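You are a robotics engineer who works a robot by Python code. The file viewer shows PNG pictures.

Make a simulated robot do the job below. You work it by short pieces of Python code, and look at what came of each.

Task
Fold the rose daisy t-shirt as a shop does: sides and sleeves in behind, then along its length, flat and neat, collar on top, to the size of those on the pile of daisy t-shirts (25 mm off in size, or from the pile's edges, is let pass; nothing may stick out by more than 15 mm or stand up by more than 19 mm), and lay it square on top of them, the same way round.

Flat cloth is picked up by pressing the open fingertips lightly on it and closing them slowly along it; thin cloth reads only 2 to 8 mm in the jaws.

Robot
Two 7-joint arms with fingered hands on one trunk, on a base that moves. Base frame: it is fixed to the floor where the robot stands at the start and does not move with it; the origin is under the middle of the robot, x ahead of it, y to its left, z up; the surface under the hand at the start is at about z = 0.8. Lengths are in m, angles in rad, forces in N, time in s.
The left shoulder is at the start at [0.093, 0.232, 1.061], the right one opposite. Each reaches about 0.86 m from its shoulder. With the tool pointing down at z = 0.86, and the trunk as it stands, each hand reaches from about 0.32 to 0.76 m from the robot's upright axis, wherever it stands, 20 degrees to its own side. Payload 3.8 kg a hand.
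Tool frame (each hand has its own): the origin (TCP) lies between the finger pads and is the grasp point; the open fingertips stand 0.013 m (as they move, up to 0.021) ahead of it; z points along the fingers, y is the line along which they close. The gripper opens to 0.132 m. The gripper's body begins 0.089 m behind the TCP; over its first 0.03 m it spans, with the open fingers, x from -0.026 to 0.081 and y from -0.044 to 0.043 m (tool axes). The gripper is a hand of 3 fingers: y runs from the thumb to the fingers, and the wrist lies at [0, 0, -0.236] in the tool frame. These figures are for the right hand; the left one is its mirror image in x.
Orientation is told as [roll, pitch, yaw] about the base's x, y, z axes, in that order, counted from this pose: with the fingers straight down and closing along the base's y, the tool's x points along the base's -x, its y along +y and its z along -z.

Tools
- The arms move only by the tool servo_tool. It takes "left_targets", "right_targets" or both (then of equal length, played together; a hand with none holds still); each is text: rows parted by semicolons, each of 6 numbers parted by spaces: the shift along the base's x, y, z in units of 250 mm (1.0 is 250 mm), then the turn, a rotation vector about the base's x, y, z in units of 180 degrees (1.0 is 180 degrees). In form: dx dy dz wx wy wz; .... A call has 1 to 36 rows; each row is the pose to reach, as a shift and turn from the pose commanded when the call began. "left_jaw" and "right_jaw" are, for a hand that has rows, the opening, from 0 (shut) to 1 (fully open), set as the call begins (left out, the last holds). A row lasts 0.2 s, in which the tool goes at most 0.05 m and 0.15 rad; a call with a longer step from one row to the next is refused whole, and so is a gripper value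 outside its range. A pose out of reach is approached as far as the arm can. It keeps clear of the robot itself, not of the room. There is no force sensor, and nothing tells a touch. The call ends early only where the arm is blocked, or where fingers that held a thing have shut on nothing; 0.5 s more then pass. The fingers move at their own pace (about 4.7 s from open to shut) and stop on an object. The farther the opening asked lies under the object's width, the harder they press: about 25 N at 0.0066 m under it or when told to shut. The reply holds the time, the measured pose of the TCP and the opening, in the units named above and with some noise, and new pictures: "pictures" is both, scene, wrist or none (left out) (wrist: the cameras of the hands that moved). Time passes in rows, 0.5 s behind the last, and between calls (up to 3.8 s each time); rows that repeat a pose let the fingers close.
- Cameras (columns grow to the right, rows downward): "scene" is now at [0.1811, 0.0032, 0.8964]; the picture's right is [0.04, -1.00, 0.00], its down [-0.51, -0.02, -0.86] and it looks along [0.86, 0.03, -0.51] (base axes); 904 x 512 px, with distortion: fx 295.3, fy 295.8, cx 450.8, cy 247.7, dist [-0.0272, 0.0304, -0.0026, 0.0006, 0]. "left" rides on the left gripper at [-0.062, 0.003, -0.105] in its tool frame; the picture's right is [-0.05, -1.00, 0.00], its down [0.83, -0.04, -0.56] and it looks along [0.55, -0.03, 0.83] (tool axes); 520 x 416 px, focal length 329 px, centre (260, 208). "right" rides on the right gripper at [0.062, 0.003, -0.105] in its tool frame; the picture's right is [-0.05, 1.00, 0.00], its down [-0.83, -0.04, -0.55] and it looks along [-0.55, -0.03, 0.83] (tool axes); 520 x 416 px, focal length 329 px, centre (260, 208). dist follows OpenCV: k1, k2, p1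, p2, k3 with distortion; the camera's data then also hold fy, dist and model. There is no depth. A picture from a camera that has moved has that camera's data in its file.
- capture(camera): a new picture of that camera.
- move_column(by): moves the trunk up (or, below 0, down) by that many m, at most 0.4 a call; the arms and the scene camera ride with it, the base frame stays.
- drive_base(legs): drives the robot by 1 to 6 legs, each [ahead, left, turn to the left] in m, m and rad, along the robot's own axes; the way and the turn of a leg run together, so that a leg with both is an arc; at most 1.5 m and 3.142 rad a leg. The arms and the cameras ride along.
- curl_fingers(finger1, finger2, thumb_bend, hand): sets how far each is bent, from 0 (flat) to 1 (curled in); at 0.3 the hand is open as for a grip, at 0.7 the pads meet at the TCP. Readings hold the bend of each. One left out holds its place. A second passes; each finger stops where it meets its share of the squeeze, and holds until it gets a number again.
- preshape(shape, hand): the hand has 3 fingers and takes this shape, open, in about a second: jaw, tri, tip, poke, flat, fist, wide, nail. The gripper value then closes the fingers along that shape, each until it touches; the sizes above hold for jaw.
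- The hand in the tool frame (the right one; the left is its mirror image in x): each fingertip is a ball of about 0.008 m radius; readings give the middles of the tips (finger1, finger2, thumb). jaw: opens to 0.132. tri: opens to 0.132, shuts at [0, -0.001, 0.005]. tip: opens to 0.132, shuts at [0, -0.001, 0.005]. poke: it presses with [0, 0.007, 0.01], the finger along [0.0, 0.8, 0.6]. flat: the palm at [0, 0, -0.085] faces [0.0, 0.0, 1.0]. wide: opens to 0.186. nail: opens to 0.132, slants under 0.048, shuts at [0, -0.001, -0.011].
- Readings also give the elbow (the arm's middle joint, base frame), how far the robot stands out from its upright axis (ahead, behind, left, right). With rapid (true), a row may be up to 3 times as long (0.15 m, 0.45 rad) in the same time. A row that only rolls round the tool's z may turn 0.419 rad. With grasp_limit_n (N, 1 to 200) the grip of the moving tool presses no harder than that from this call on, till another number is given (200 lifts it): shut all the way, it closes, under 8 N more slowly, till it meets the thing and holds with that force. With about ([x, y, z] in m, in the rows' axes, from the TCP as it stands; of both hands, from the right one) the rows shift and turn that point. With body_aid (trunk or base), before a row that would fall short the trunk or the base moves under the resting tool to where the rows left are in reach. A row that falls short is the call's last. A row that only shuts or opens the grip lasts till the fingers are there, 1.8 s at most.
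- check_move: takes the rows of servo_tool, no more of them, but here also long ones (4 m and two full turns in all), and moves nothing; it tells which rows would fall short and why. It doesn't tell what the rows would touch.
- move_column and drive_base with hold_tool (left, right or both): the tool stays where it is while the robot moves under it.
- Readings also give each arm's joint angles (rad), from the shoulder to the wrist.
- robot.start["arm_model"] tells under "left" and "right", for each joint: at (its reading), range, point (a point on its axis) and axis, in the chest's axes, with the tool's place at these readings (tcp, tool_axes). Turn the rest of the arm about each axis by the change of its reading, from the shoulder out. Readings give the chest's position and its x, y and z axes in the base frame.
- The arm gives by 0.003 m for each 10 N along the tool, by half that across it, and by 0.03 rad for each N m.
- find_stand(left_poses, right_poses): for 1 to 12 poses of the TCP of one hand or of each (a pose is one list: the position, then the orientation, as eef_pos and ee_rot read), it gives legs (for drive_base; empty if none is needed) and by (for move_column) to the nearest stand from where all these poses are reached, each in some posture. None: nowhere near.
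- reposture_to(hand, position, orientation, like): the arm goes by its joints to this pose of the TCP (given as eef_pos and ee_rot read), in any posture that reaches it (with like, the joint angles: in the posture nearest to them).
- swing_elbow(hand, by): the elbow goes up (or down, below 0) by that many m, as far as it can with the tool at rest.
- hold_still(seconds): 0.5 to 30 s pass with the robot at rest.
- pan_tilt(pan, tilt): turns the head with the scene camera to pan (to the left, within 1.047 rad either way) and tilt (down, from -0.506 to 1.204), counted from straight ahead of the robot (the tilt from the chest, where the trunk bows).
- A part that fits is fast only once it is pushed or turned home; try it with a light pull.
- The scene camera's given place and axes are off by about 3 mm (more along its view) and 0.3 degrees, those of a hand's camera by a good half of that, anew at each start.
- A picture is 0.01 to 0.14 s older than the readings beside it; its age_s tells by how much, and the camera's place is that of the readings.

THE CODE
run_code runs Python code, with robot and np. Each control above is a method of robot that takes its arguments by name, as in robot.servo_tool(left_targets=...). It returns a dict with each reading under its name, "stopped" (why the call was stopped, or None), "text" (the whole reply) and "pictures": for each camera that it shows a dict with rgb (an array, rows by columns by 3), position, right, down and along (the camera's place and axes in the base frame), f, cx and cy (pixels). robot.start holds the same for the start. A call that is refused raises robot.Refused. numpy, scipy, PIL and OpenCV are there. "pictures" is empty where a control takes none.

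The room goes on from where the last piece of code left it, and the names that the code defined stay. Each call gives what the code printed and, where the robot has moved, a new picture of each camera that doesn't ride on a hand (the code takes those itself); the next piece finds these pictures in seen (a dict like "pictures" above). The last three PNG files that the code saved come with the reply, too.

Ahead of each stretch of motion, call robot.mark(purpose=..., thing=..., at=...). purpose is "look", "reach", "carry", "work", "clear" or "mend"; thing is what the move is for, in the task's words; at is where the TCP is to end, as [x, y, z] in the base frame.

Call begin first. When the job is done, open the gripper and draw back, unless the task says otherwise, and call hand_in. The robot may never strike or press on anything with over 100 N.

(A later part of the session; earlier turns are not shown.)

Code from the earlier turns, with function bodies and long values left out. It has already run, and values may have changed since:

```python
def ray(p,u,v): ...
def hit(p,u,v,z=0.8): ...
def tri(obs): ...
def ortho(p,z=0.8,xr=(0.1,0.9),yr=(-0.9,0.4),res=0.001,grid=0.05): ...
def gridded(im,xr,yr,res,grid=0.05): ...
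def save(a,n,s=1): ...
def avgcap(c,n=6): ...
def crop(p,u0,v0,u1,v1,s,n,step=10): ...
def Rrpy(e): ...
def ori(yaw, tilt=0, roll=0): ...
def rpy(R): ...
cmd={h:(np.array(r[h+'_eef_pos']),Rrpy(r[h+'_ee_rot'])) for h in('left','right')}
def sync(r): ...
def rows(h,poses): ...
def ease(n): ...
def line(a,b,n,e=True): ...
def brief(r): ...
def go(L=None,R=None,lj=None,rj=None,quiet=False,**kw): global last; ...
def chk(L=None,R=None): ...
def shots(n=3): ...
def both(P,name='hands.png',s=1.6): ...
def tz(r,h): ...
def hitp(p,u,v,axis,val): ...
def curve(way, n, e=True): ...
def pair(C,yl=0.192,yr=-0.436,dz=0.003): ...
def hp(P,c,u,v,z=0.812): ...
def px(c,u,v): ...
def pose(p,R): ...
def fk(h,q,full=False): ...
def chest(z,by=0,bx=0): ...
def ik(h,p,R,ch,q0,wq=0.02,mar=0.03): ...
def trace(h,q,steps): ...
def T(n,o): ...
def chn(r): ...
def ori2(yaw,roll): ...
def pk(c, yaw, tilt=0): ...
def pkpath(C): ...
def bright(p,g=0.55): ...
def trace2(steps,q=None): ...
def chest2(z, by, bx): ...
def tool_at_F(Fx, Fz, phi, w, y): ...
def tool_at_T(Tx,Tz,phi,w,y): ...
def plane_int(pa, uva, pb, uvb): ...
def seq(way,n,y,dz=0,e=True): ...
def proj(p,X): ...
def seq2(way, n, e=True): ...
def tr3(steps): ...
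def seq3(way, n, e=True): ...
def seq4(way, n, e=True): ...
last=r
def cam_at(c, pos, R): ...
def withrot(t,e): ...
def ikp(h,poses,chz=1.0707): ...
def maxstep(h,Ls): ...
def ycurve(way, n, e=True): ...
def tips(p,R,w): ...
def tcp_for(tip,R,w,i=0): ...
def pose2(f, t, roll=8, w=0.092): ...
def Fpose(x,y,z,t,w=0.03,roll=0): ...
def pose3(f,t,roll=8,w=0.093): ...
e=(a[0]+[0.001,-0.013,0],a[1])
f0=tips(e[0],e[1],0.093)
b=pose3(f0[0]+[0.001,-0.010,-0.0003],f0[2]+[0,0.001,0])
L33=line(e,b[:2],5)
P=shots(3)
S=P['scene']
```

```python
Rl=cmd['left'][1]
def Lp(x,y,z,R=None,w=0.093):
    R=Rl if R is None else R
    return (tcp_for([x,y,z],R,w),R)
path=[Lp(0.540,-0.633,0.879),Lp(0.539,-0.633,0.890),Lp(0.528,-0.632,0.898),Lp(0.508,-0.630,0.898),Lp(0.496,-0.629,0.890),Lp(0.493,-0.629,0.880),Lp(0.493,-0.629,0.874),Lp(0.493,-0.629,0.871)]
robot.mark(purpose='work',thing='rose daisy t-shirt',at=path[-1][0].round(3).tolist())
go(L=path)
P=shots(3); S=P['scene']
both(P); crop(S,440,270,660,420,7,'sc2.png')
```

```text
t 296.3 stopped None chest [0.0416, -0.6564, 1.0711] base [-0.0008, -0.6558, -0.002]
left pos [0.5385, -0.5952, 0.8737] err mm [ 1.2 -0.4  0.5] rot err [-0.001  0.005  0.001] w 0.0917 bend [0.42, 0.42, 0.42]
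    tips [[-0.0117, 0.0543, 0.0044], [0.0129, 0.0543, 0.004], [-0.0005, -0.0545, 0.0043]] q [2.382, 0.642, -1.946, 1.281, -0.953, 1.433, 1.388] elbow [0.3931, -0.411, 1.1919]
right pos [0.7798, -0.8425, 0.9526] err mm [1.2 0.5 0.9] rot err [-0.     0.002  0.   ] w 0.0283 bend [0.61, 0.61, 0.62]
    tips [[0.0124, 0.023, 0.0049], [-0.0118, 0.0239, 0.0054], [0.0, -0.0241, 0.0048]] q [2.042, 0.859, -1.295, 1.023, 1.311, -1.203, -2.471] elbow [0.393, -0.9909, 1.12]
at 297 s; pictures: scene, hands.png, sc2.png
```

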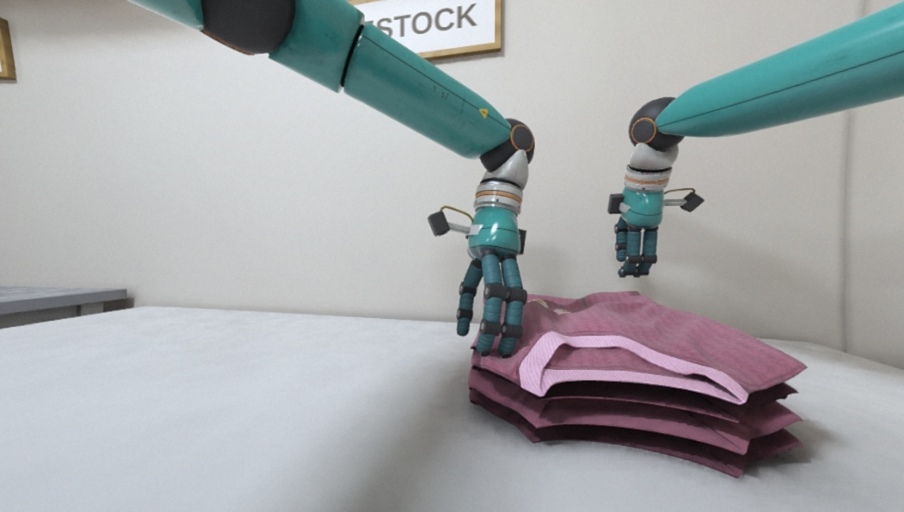

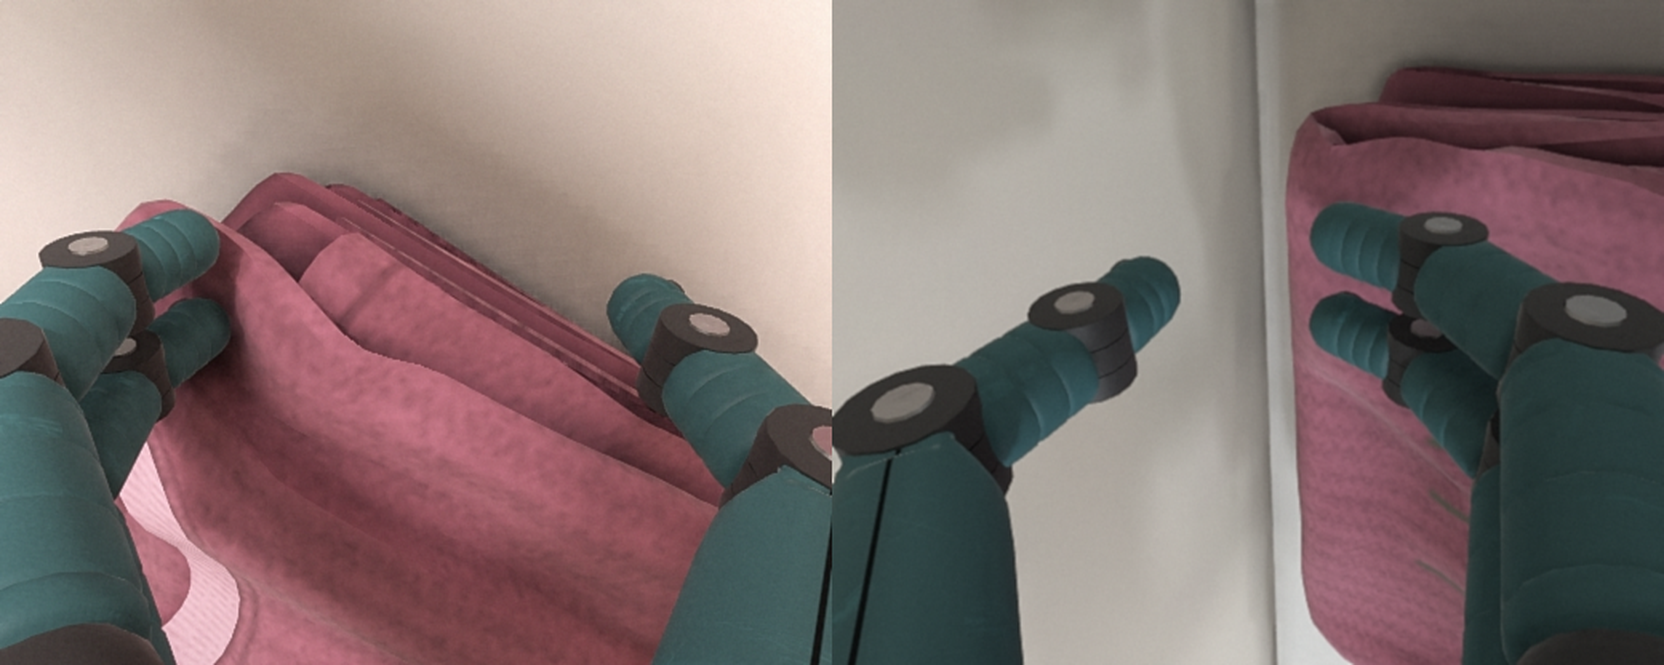

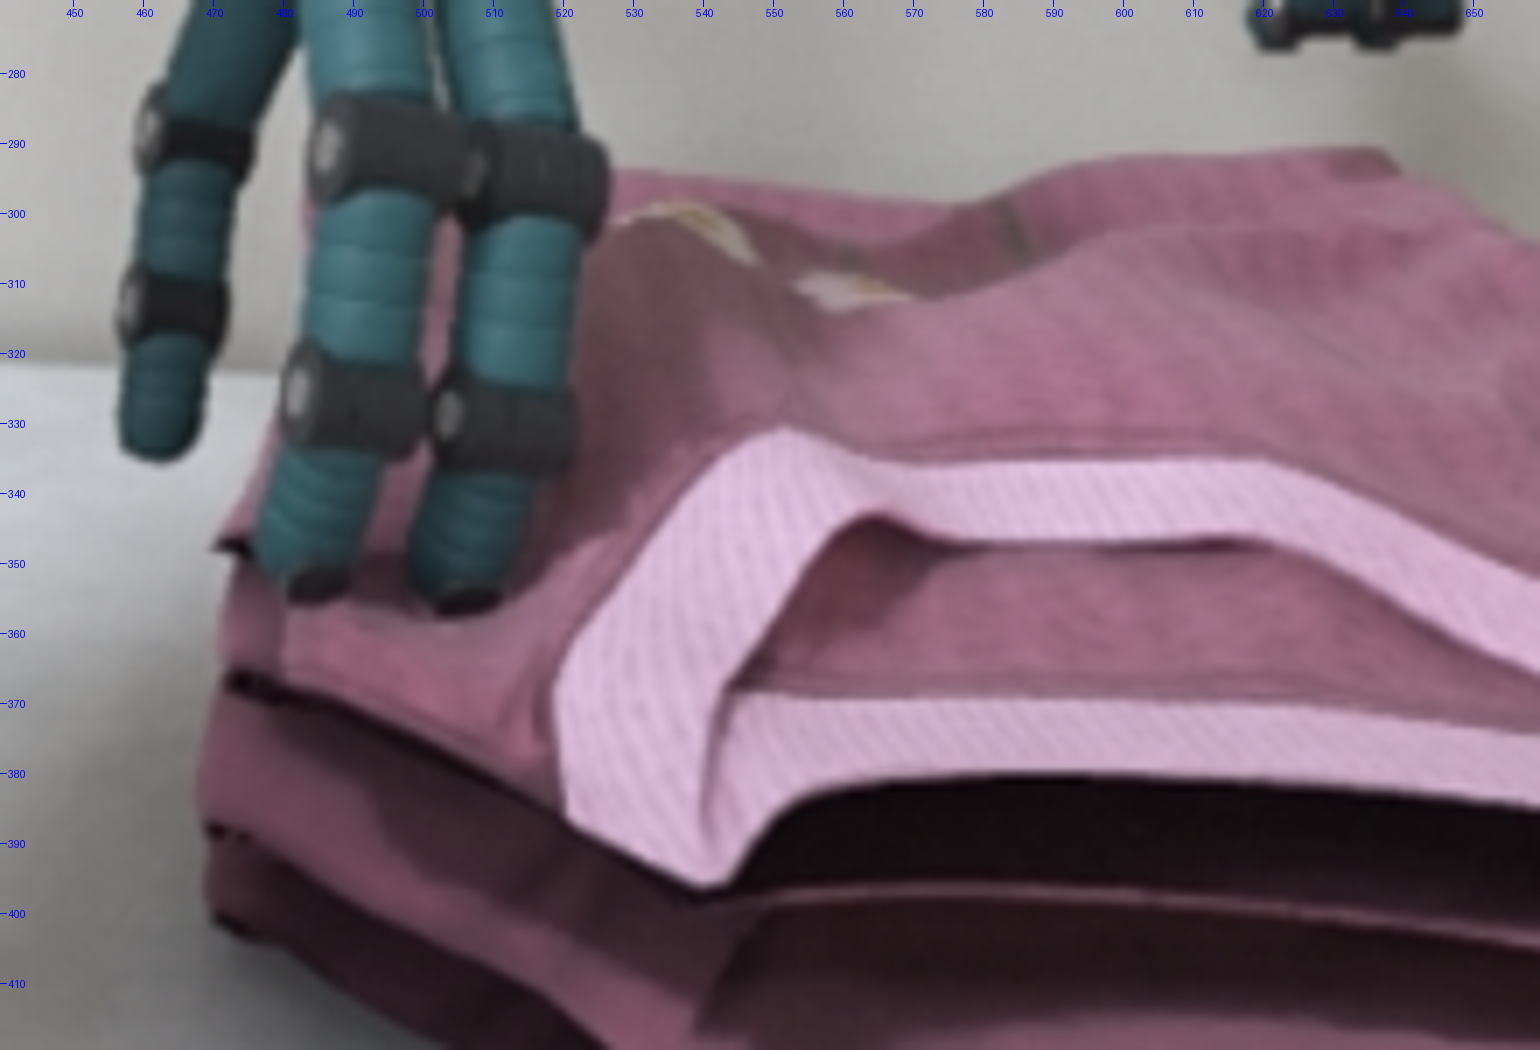

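```python
path=line(Lp(0.493,-0.629,0.8700),Lp(0.494,-0.611,0.8700),7)
robot.mark(purpose='work',thing='rose daisy t-shirt',at=path[-1][0].round(3).tolist())
go(L=path)
P=shots(3); S=P['scene']
both(P); crop(S,440,270,660,420,7,'sc2.png')
save(ortho(P['left'],0.87,(0.42,0.72),(-0.76,-0.52),0.0003,0.02),'o.png')
```

```text
t 298.2 stopped None chest [0.0415, -0.6564, 1.0711] base [-0.0008, -0.6557, -0.001]
left pos [0.5392, -0.5779, 0.8727] err mm [ 0.9 -1.1  0.5] rot err [-0.003  0.007  0.002] w 0.0924 bend [0.42, 0.42, 0.42]
    tips [[-0.0117, 0.0543, 0.0044], [0.0129, 0.0543, 0.004], [-0.0005, -0.0545, 0.0043]] q [2.379, 0.688, -1.953, 1.314, -0.965, 1.428, 1.374] elbow [0.3919, -0.3971, 1.194]
right pos [0.7797, -0.8425, 0.9524] err mm [1.1 0.5 0.7] rot err [-0.     0.002  0.   ] w 0.0283 bend [0.61, 0.61, 0.62]
    tips [[0.0124, 0.023, 0.0049], [-0.0118, 0.0239, 0.0054], [0.0, -0.0241, 0.0048]] q [2.042, 0.859, -1.295, 1.023, 1.311, -1.203, -2.471] elbow [0.393, -0.9909, 1.12]
at 298 s; pictures: scene, hands.png, sc2.png, o.png
```

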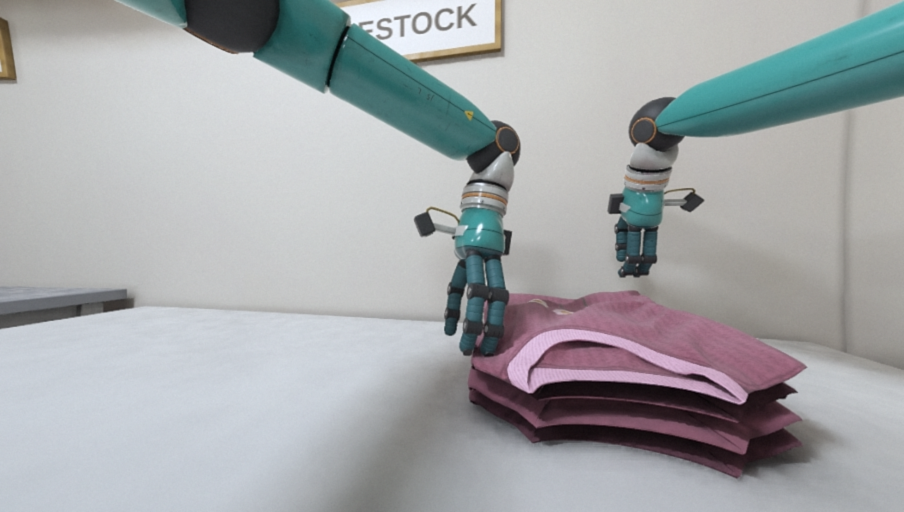

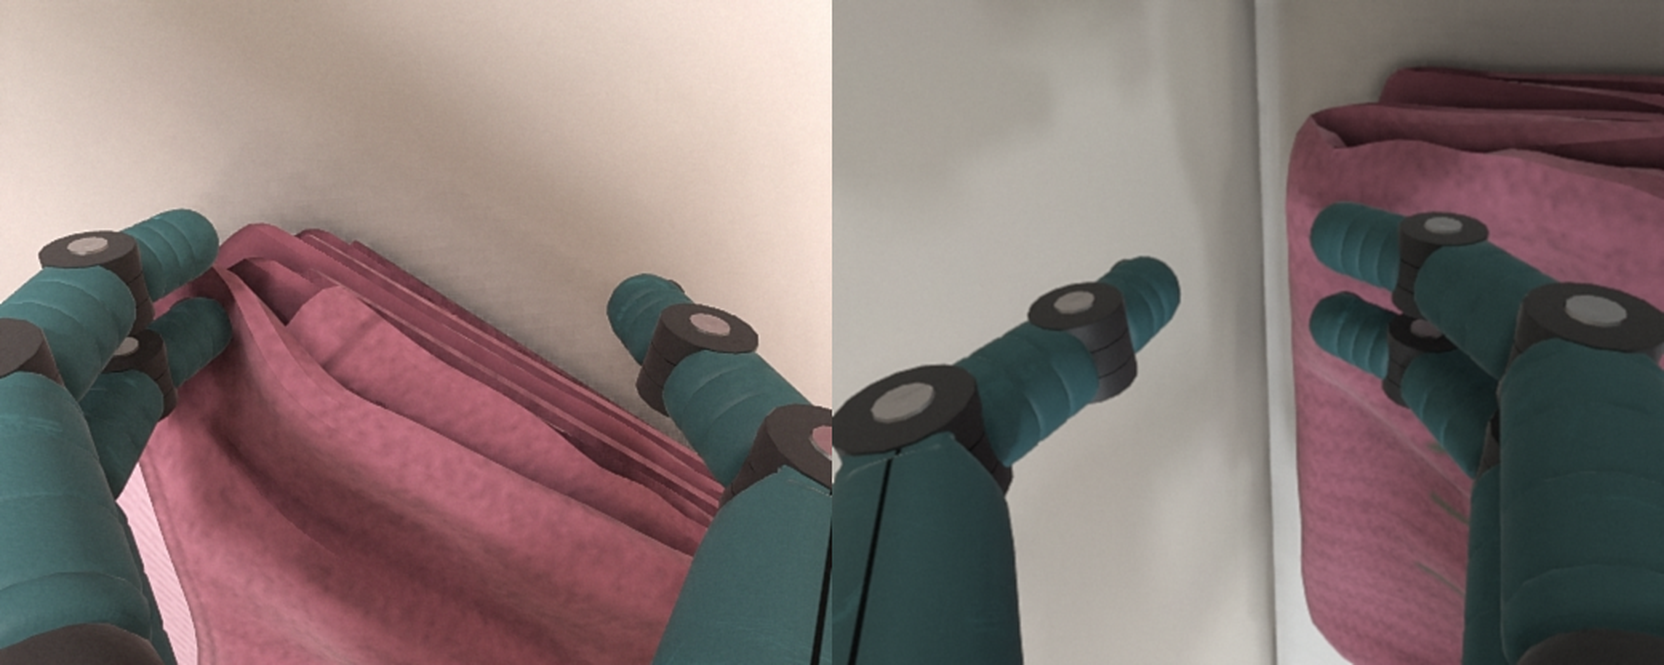

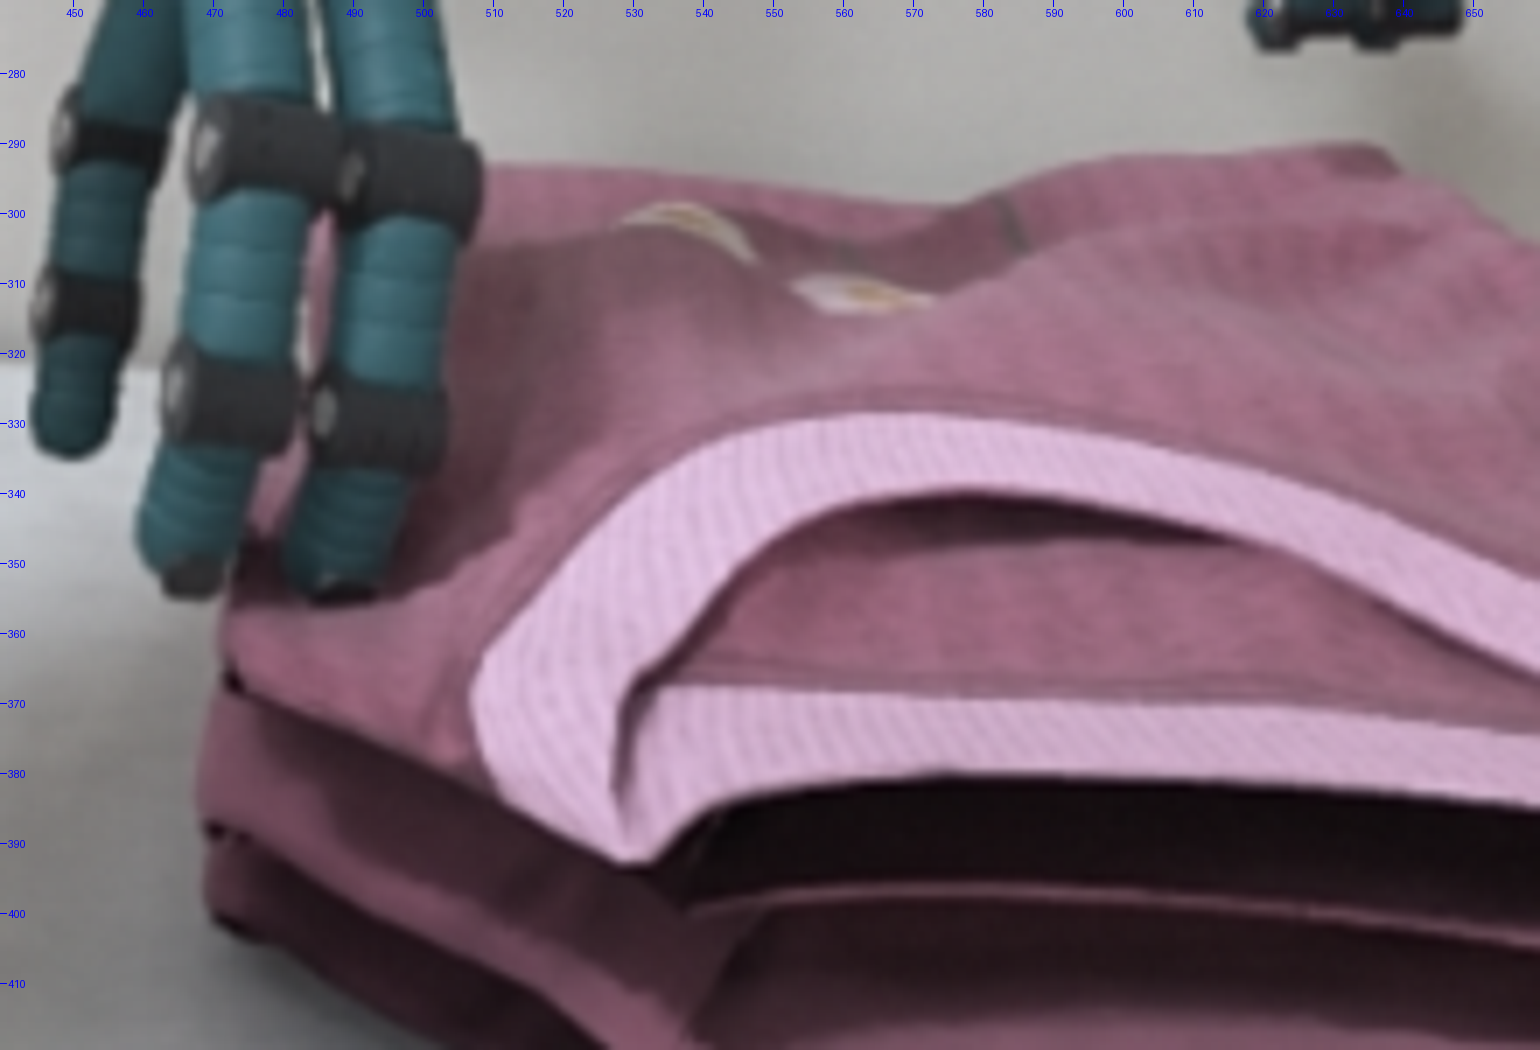

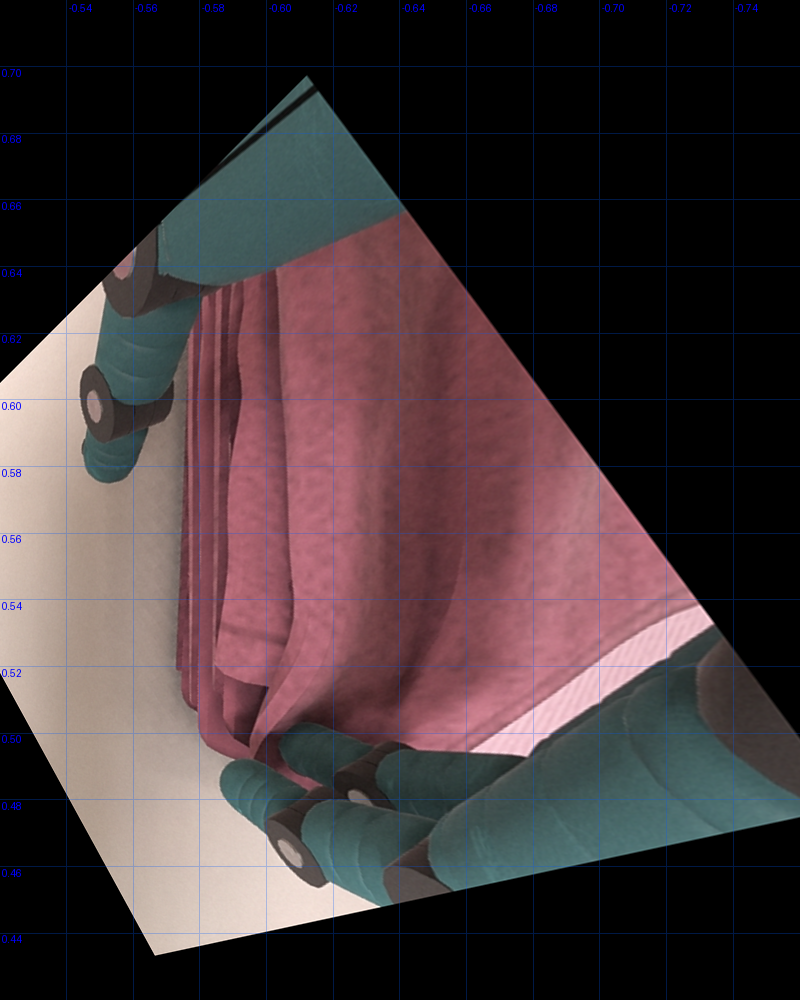

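```python
save(ortho(P['right'],0.88,(0.68,0.88),(-0.92,-0.62),0.0003,0.02),'o.png')
crop(S,470,270,700,340,7,'sc2.png')
print(P['right']['position'],S['position'])
for u,v in [(490,293),(520,293),(560,297),(578,299),(600,292),(620,291),(634,290),(640,295),(536,299),(600,303),(630,302)]:
    print(u,v,[hitp(S,u,v,0,x).round(3) if False else None for x in (0.8,)][0], end=' ')
    d=hit(S,u,v,0.0)-np.array(S['position'])
    out=[]
    for x in (0.65,0.72,0.79):
        t=(x-S['position'][0])/d[0]; out.append((np.array(S['position'])+t*d).round(3))
    print(out)
```

```text
[ 0.7185 -0.9041  1.0377] [ 0.1824 -0.639   0.9729]
490 293 None [array([ 0.65 , -0.609,  0.902]), array([ 0.72 , -0.604,  0.892]), array([ 0.79 , -0.599,  0.881])]
520 293 None [array([ 0.65 , -0.655,  0.904]), array([ 0.72 , -0.657,  0.893]), array([ 0.79 , -0.659,  0.883])]
560 297 None [array([ 0.65 , -0.714,  0.899]), array([ 0.72 , -0.725,  0.888]), array([ 0.79 , -0.736,  0.877])]
578 299 None [array([ 0.65 , -0.739,  0.897]), array([ 0.72 , -0.754,  0.886]), array([ 0.79 , -0.769,  0.874])]
600 292 None [array([ 0.65 , -0.77 ,  0.908]), array([ 0.72 , -0.789,  0.898]), array([ 0.79 , -0.809,  0.889])]
620 291 None [array([ 0.65 , -0.797,  0.91 ]), array([ 0.72 , -0.82 ,  0.901]), array([ 0.79 , -0.844,  0.892])]
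634 290 None [array([ 0.65 , -0.815,  0.912]), array([ 0.72 , -0.842,  0.903]), array([ 0.79 , -0.868,  0.894])]
640 295 None [array([ 0.65 , -0.823,  0.905]), array([ 0.72 , -0.851,  0.895]), array([ 0.79 , -0.878,  0.885])]
536 299 None [array([ 0.65 , -0.679,  0.895]), array([ 0.72 , -0.685,  0.884]), array([ 0.79 , -0.69 ,  0.872])]
600 303 None [array([ 0.65 , -0.77 ,  0.892]), array([ 0.72 , -0.789,  0.88 ]), array([ 0.79 , -0.809,  0.868])]
630 302 None [array([ 0.65 , -0.81 ,  0.895]), array([ 0.72 , -0.836,  0.883]), array([ 0.79 , -0.861,  0.871])]
at 298 s; pictures: o.png, sc2.png
```

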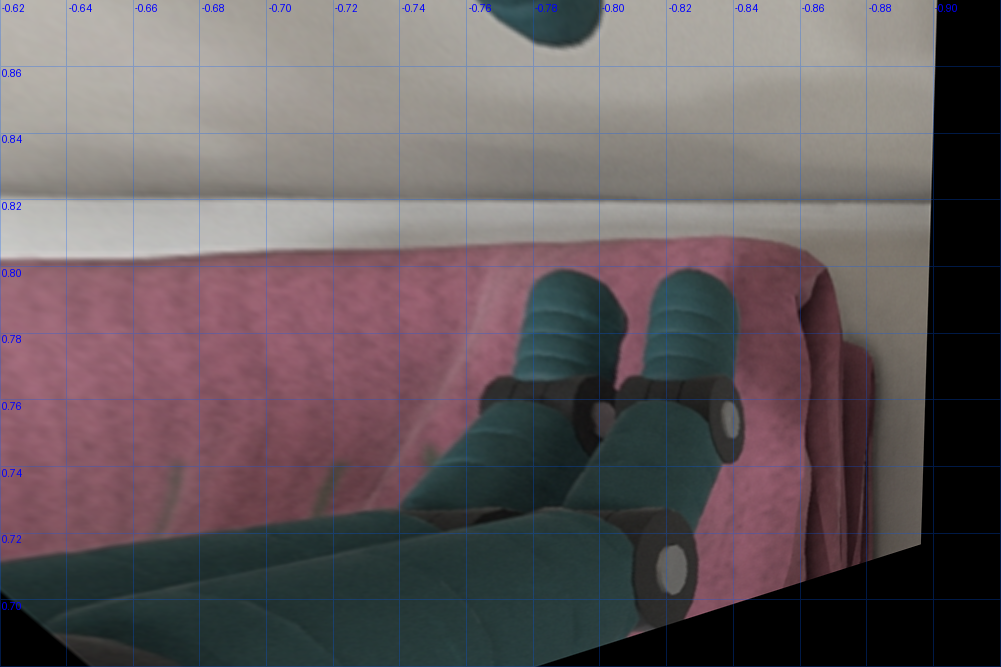

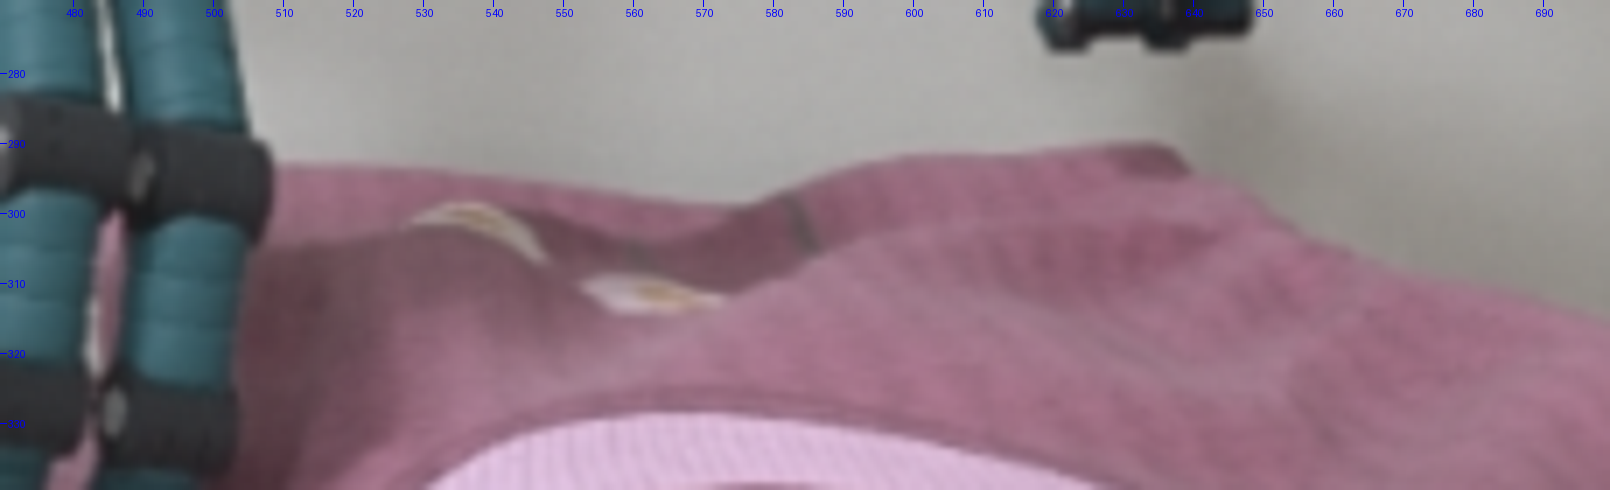

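```python
Lp0=cmd['left']
Lup=(np.array(Lp0[0])+[0.004,-0.001,0.035],Rl)
Lend=(np.array([0.60,-0.618,0.99]),ori(90,8,8))
L=line(Lp0,Lup,3,False)+line(Lup,Lend,7)
Rw=[Fpose(0.764,-0.842,0.926,33),Fpose(0.768,-0.840,0.912,33),Fpose(0.772,-0.839,0.901,33),Fpose(0.775,-0.839,0.894,33),Fpose(0.777,-0.839,0.889,33),Fpose(0.779,-0.840,0.886,33),Fpose(0.781,-0.841,0.884,33),Fpose(0.783,-0.842,0.883,33),Fpose(0.784,-0.843,0.8825,33),Fpose(0.785,-0.843,0.8825,33)]
print(maxstep('left',L),maxstep('right',Rw)); chk(L,Rw)
```

```text
(np.float64(0.01932219114193974), np.float64(0.09595372952355259)) (np.float64(0.014696938456699081), np.float64(4.678653347836878e-17))
every row is in reach
left fingertips at the last pose, as now bent (base frame): [[0.548, -0.605, 0.979], [0.548, -0.629, 0.976], [0.656, -0.619, 0.993]]
right fingertips at the last pose, as now bent (base frame): [[0.786, -0.854, 0.883], [0.787, -0.83, 0.882], [0.826, -0.842, 0.909]]
at 299 s; pictures: scene
```

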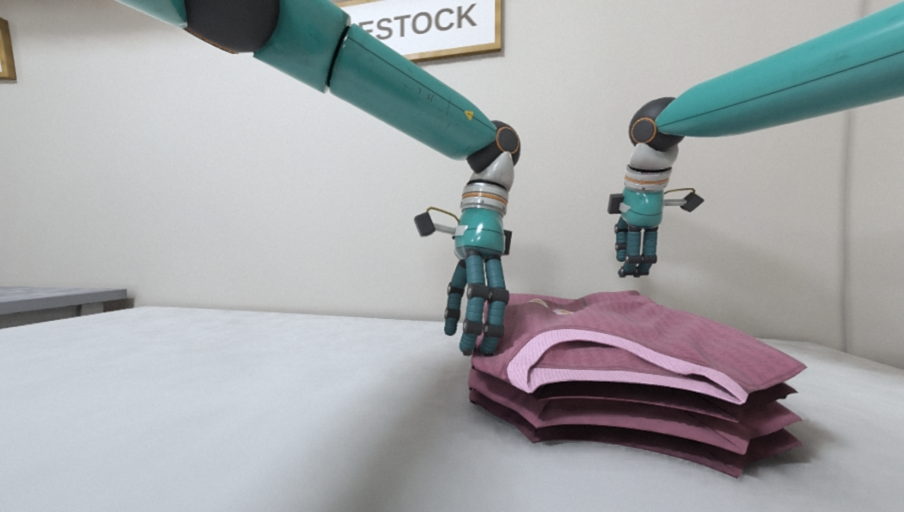

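```python
robot.mark(purpose='work',thing='rose daisy t-shirt',at=Rw[-1][0].round(3).tolist())
go(L,Rw)
P=shots(3); S=P['scene']
both(P); crop(S,400,230,900,480,3,'sc.png',20)
save(ortho(P['left'],0.872,(0.40,0.86),(-0.92,-0.52),0.0005,0.02),'o.png')
```

```text
t 301.6 stopped None chest [0.0416, -0.6563, 1.0706] base [-0.0008, -0.6558, -0.001]
left pos [0.6009, -0.6188, 0.9896] err mm [ 0.9 -0.8 -0.4] rot err [ 0.001 -0.     0.002] w 0.0912 bend [0.42, 0.42, 0.42]
    tips [[-0.0117, 0.0543, 0.0044], [0.0129, 0.0543, 0.004], [-0.0005, -0.0545, 0.0043]] q [2.55, 0.627, -1.878, 1.176, -1.105, 1.468, 0.942] elbow [0.371, -0.428, 1.243]
right pos [0.8016, -0.8418, 0.9001] err mm [0.  1.2 0.9] rot err [ 0.002  0.002 -0.002] w 0.0283 bend [0.61, 0.61, 0.62]
    tips [[0.0124, 0.023, 0.0049], [-0.0119, 0.023, 0.0052], [0.0, -0.0241, 0.0048]] q [1.974, 0.764, -1.295, 0.867, 1.29, -1.108, -2.534] elbow [0.4018, -0.968, 1.09]
at 302 s; pictures: scene, hands.png, sc.png, o.png
```

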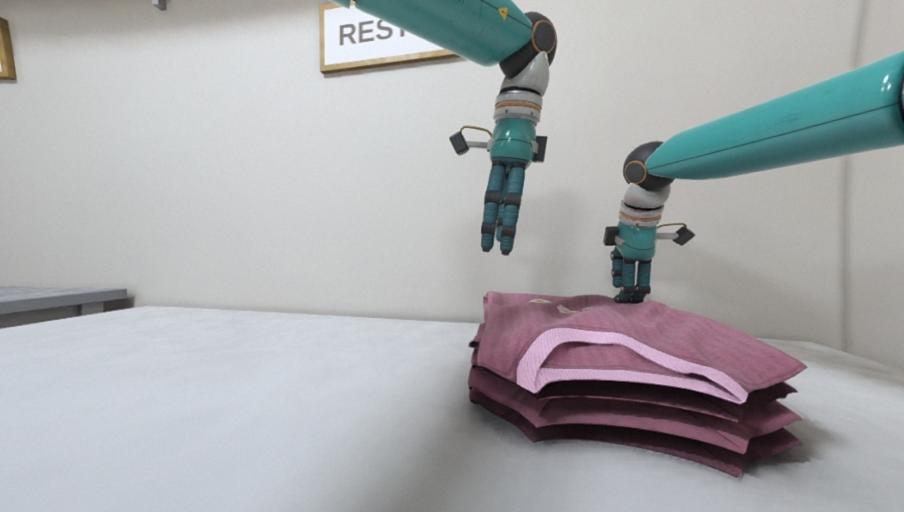

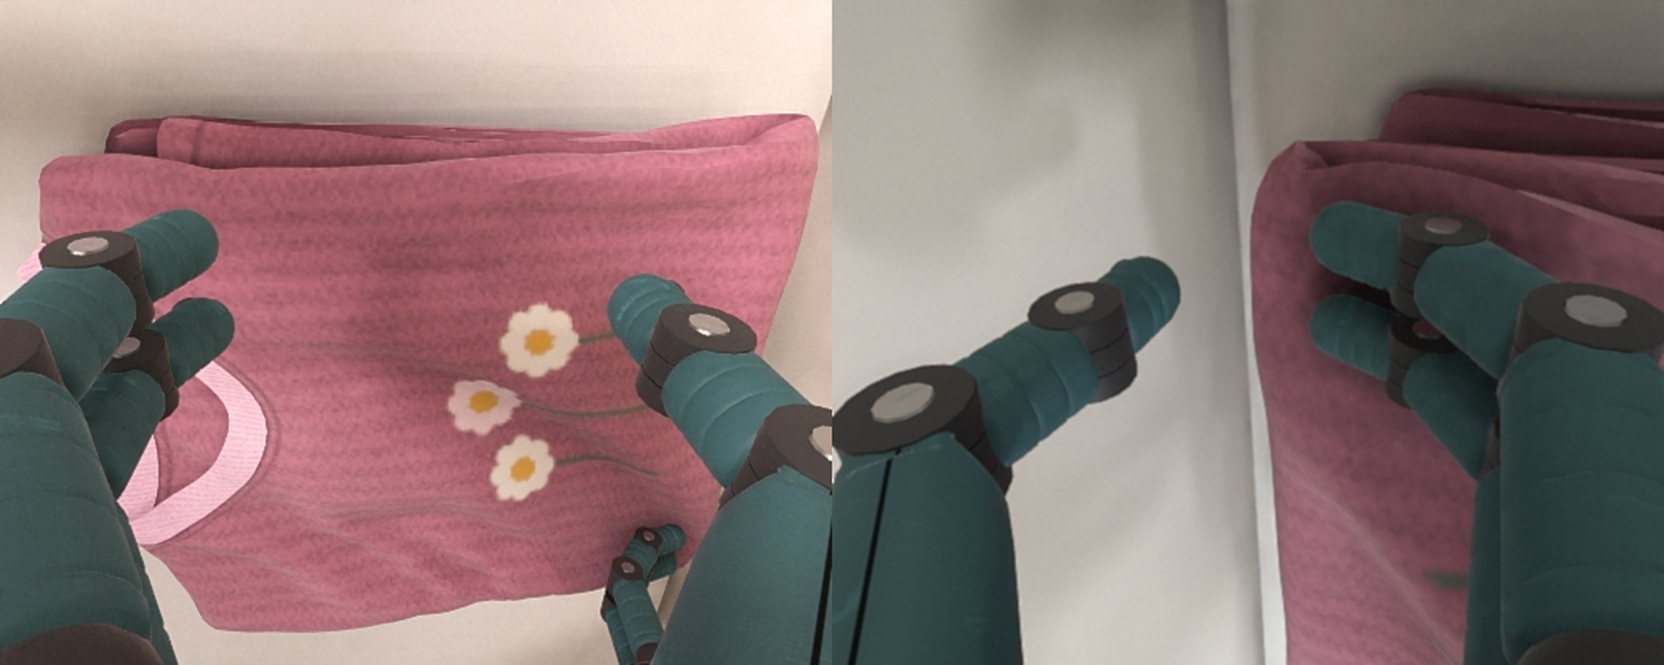

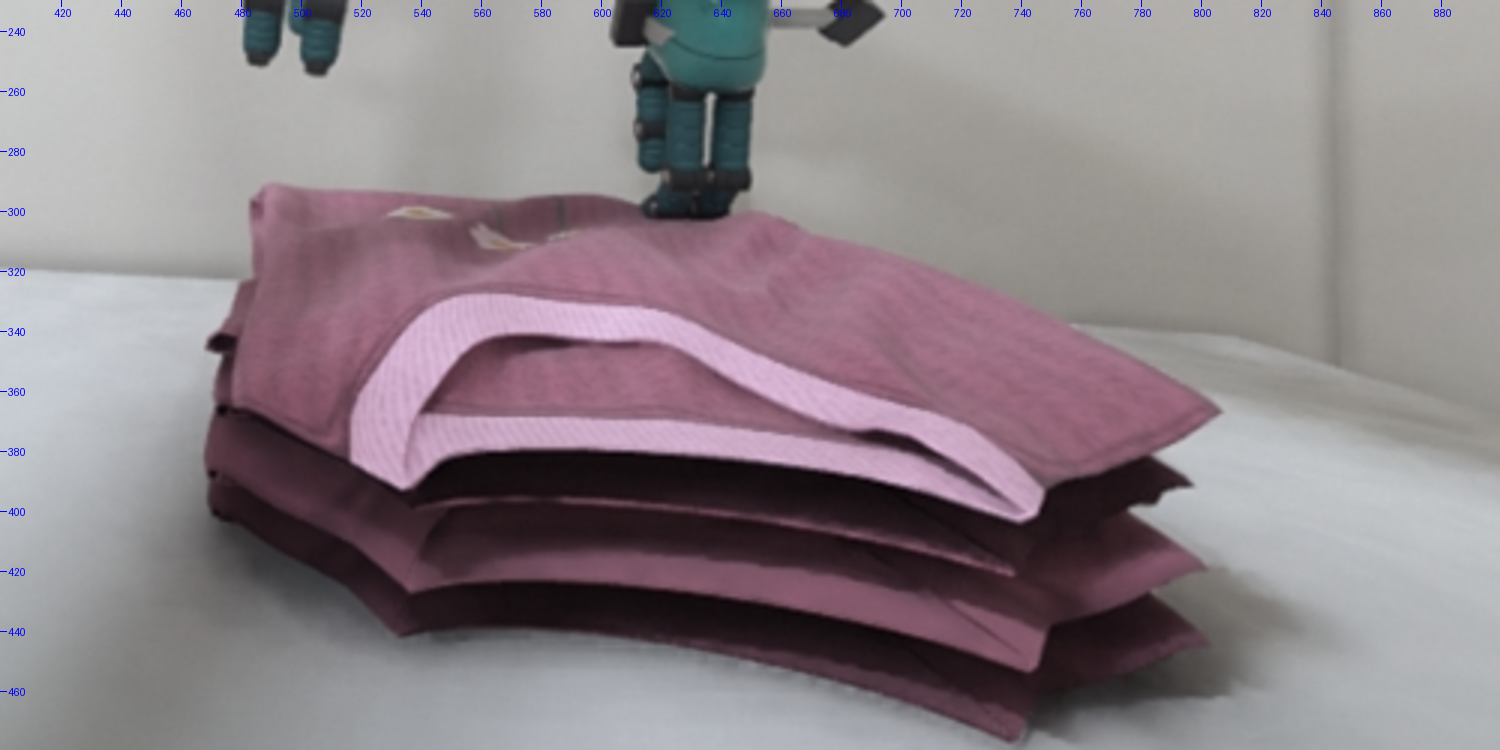

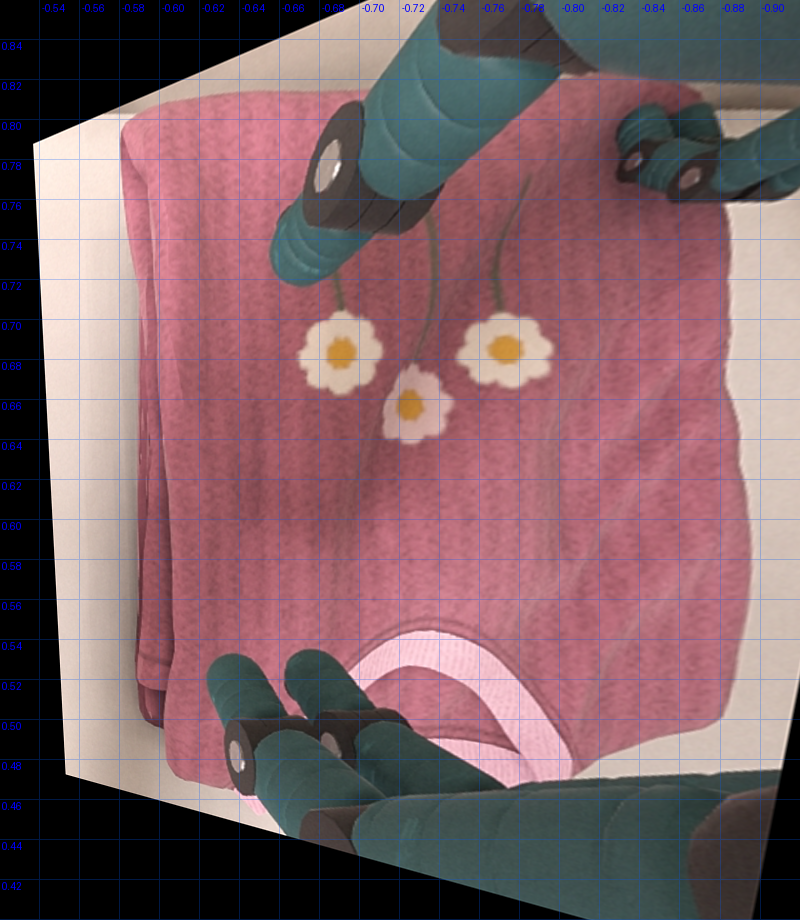

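```python
pp,Rs,ang=pose3(np.array([0.54,-0.650,0.883]),np.array([0.622,-0.574,0.878]))
print(ang,[t.round(4) for t in tips(pp,Rs,0.093)])
L=line(cmd['left'],Lp(0.540,-0.652,0.905,Rs),9)+[Lp(0.540,-0.652,0.895,Rs),Lp(0.540,-0.651,0.887,Rs),Lp(0.540,-0.649,0.8835,Rs)]
R0p=cmd['right']; Rup=(np.array(R0p[0])+[-0.003,0,0.035],R0p[1])
Rend=(np.array([0.63,-0.842,0.99]),ori(90,8,-8))
Rw=line(R0p,Rup,3,False)+line(Rup,Rend,9)
print(maxstep('left',L),maxstep('right',Rw)); chk(L,Rw)
```

```text
[125.55527005 -11.41758098] [array([ 0.54 , -0.65 ,  0.883]), array([ 0.5263, -0.631 ,  0.8885]), array([ 0.6211, -0.5749,  0.8781])]
(np.float64(0.011781360659187922), np.float64(0.09759650696375669)) (np.float64(0.02459999410813221), np.float64(0.06342485010077568))
every row is in reach
left fingertips at the last pose, as now bent (base frame): [[0.528, -0.631, 0.889], [0.541, -0.649, 0.883], [0.621, -0.575, 0.878]]
right fingertips at the last pose, as now bent (base frame): [[0.609, -0.854, 0.984], [0.609, -0.831, 0.981], [0.656, -0.841, 0.989]]
at 303 s; pictures: scene
```

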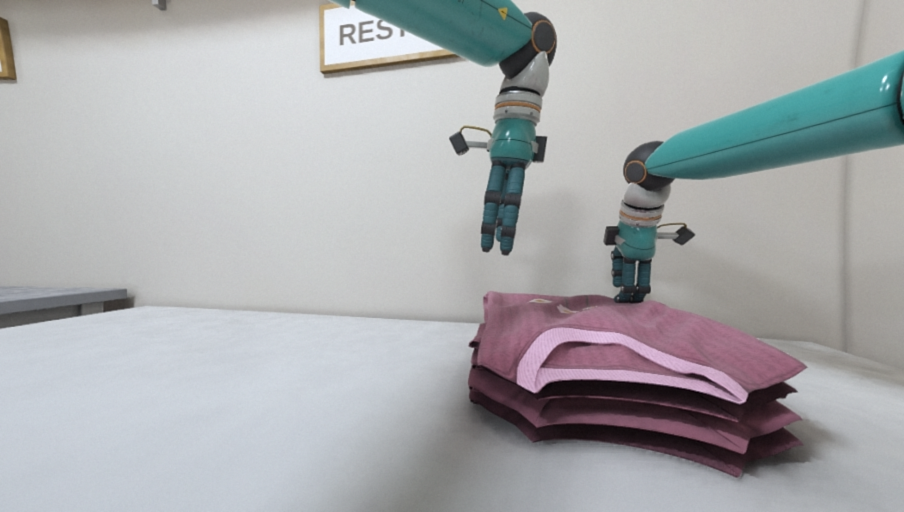

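```python
st=line(Lp(0.540,-0.649,0.8830,Rs),Lp(0.540,-0.624,0.8825,Rs),8)
L2=L+st; Rw2=line(R0p,Rup,4,False)+line(Rup,Rend,len(L2)-4)
robot.mark(purpose='work',thing='rose daisy t-shirt',at=L2[-1][0].round(3).tolist())
go(L2,Rw2)
P=shots(3); S=P['scene']
both(P); crop(S,400,230,900,480,3,'sc.png',20)
a=ortho(P['left'],0.872,(0.40,0.86),(-0.76,-0.52),0.0005,0.02); b=ortho(P['right'],0.875,(0.40,0.86),(-0.92,-0.52),0.0005,0.02)
save(np.hstack([a,b]),'o.png')
```

```text
t 307.9 stopped None chest [0.0421, -0.6566, 1.0705] base [-0.0008, -0.6558, -0.001]
left pos [0.579, -0.583, 0.8859] err mm [ 1.4 -0.4  0.1] rot err [-0.001  0.003  0.004] w 0.0924 bend [0.42, 0.42, 0.42]
    tips [[-0.0117, 0.0543, 0.0044], [0.0129, 0.0543, 0.004], [-0.0005, -0.0545, 0.0043]] q [2.34, 0.574, -1.943, 1.005, -0.927, 1.559, 1.4] elbow [0.3991, -0.4298, 1.174]
right pos [0.6317, -0.8417, 0.9907] err mm [1.7 0.3 0.7] rot err [-0.001 -0.003 -0.001] w 0.0293 bend [0.6, 0.61, 0.62]
    tips [[0.0121, 0.0237, 0.0052], [-0.0119, 0.023, 0.0052], [0.0, -0.0241, 0.0048]] q [2.159, 0.935, -1.272, 1.264, 1.552, -1.772, -2.358] elbow [0.3808, -1.004, 1.1591]
at 308 s; pictures: scene, hands.png, sc.png, o.png
```

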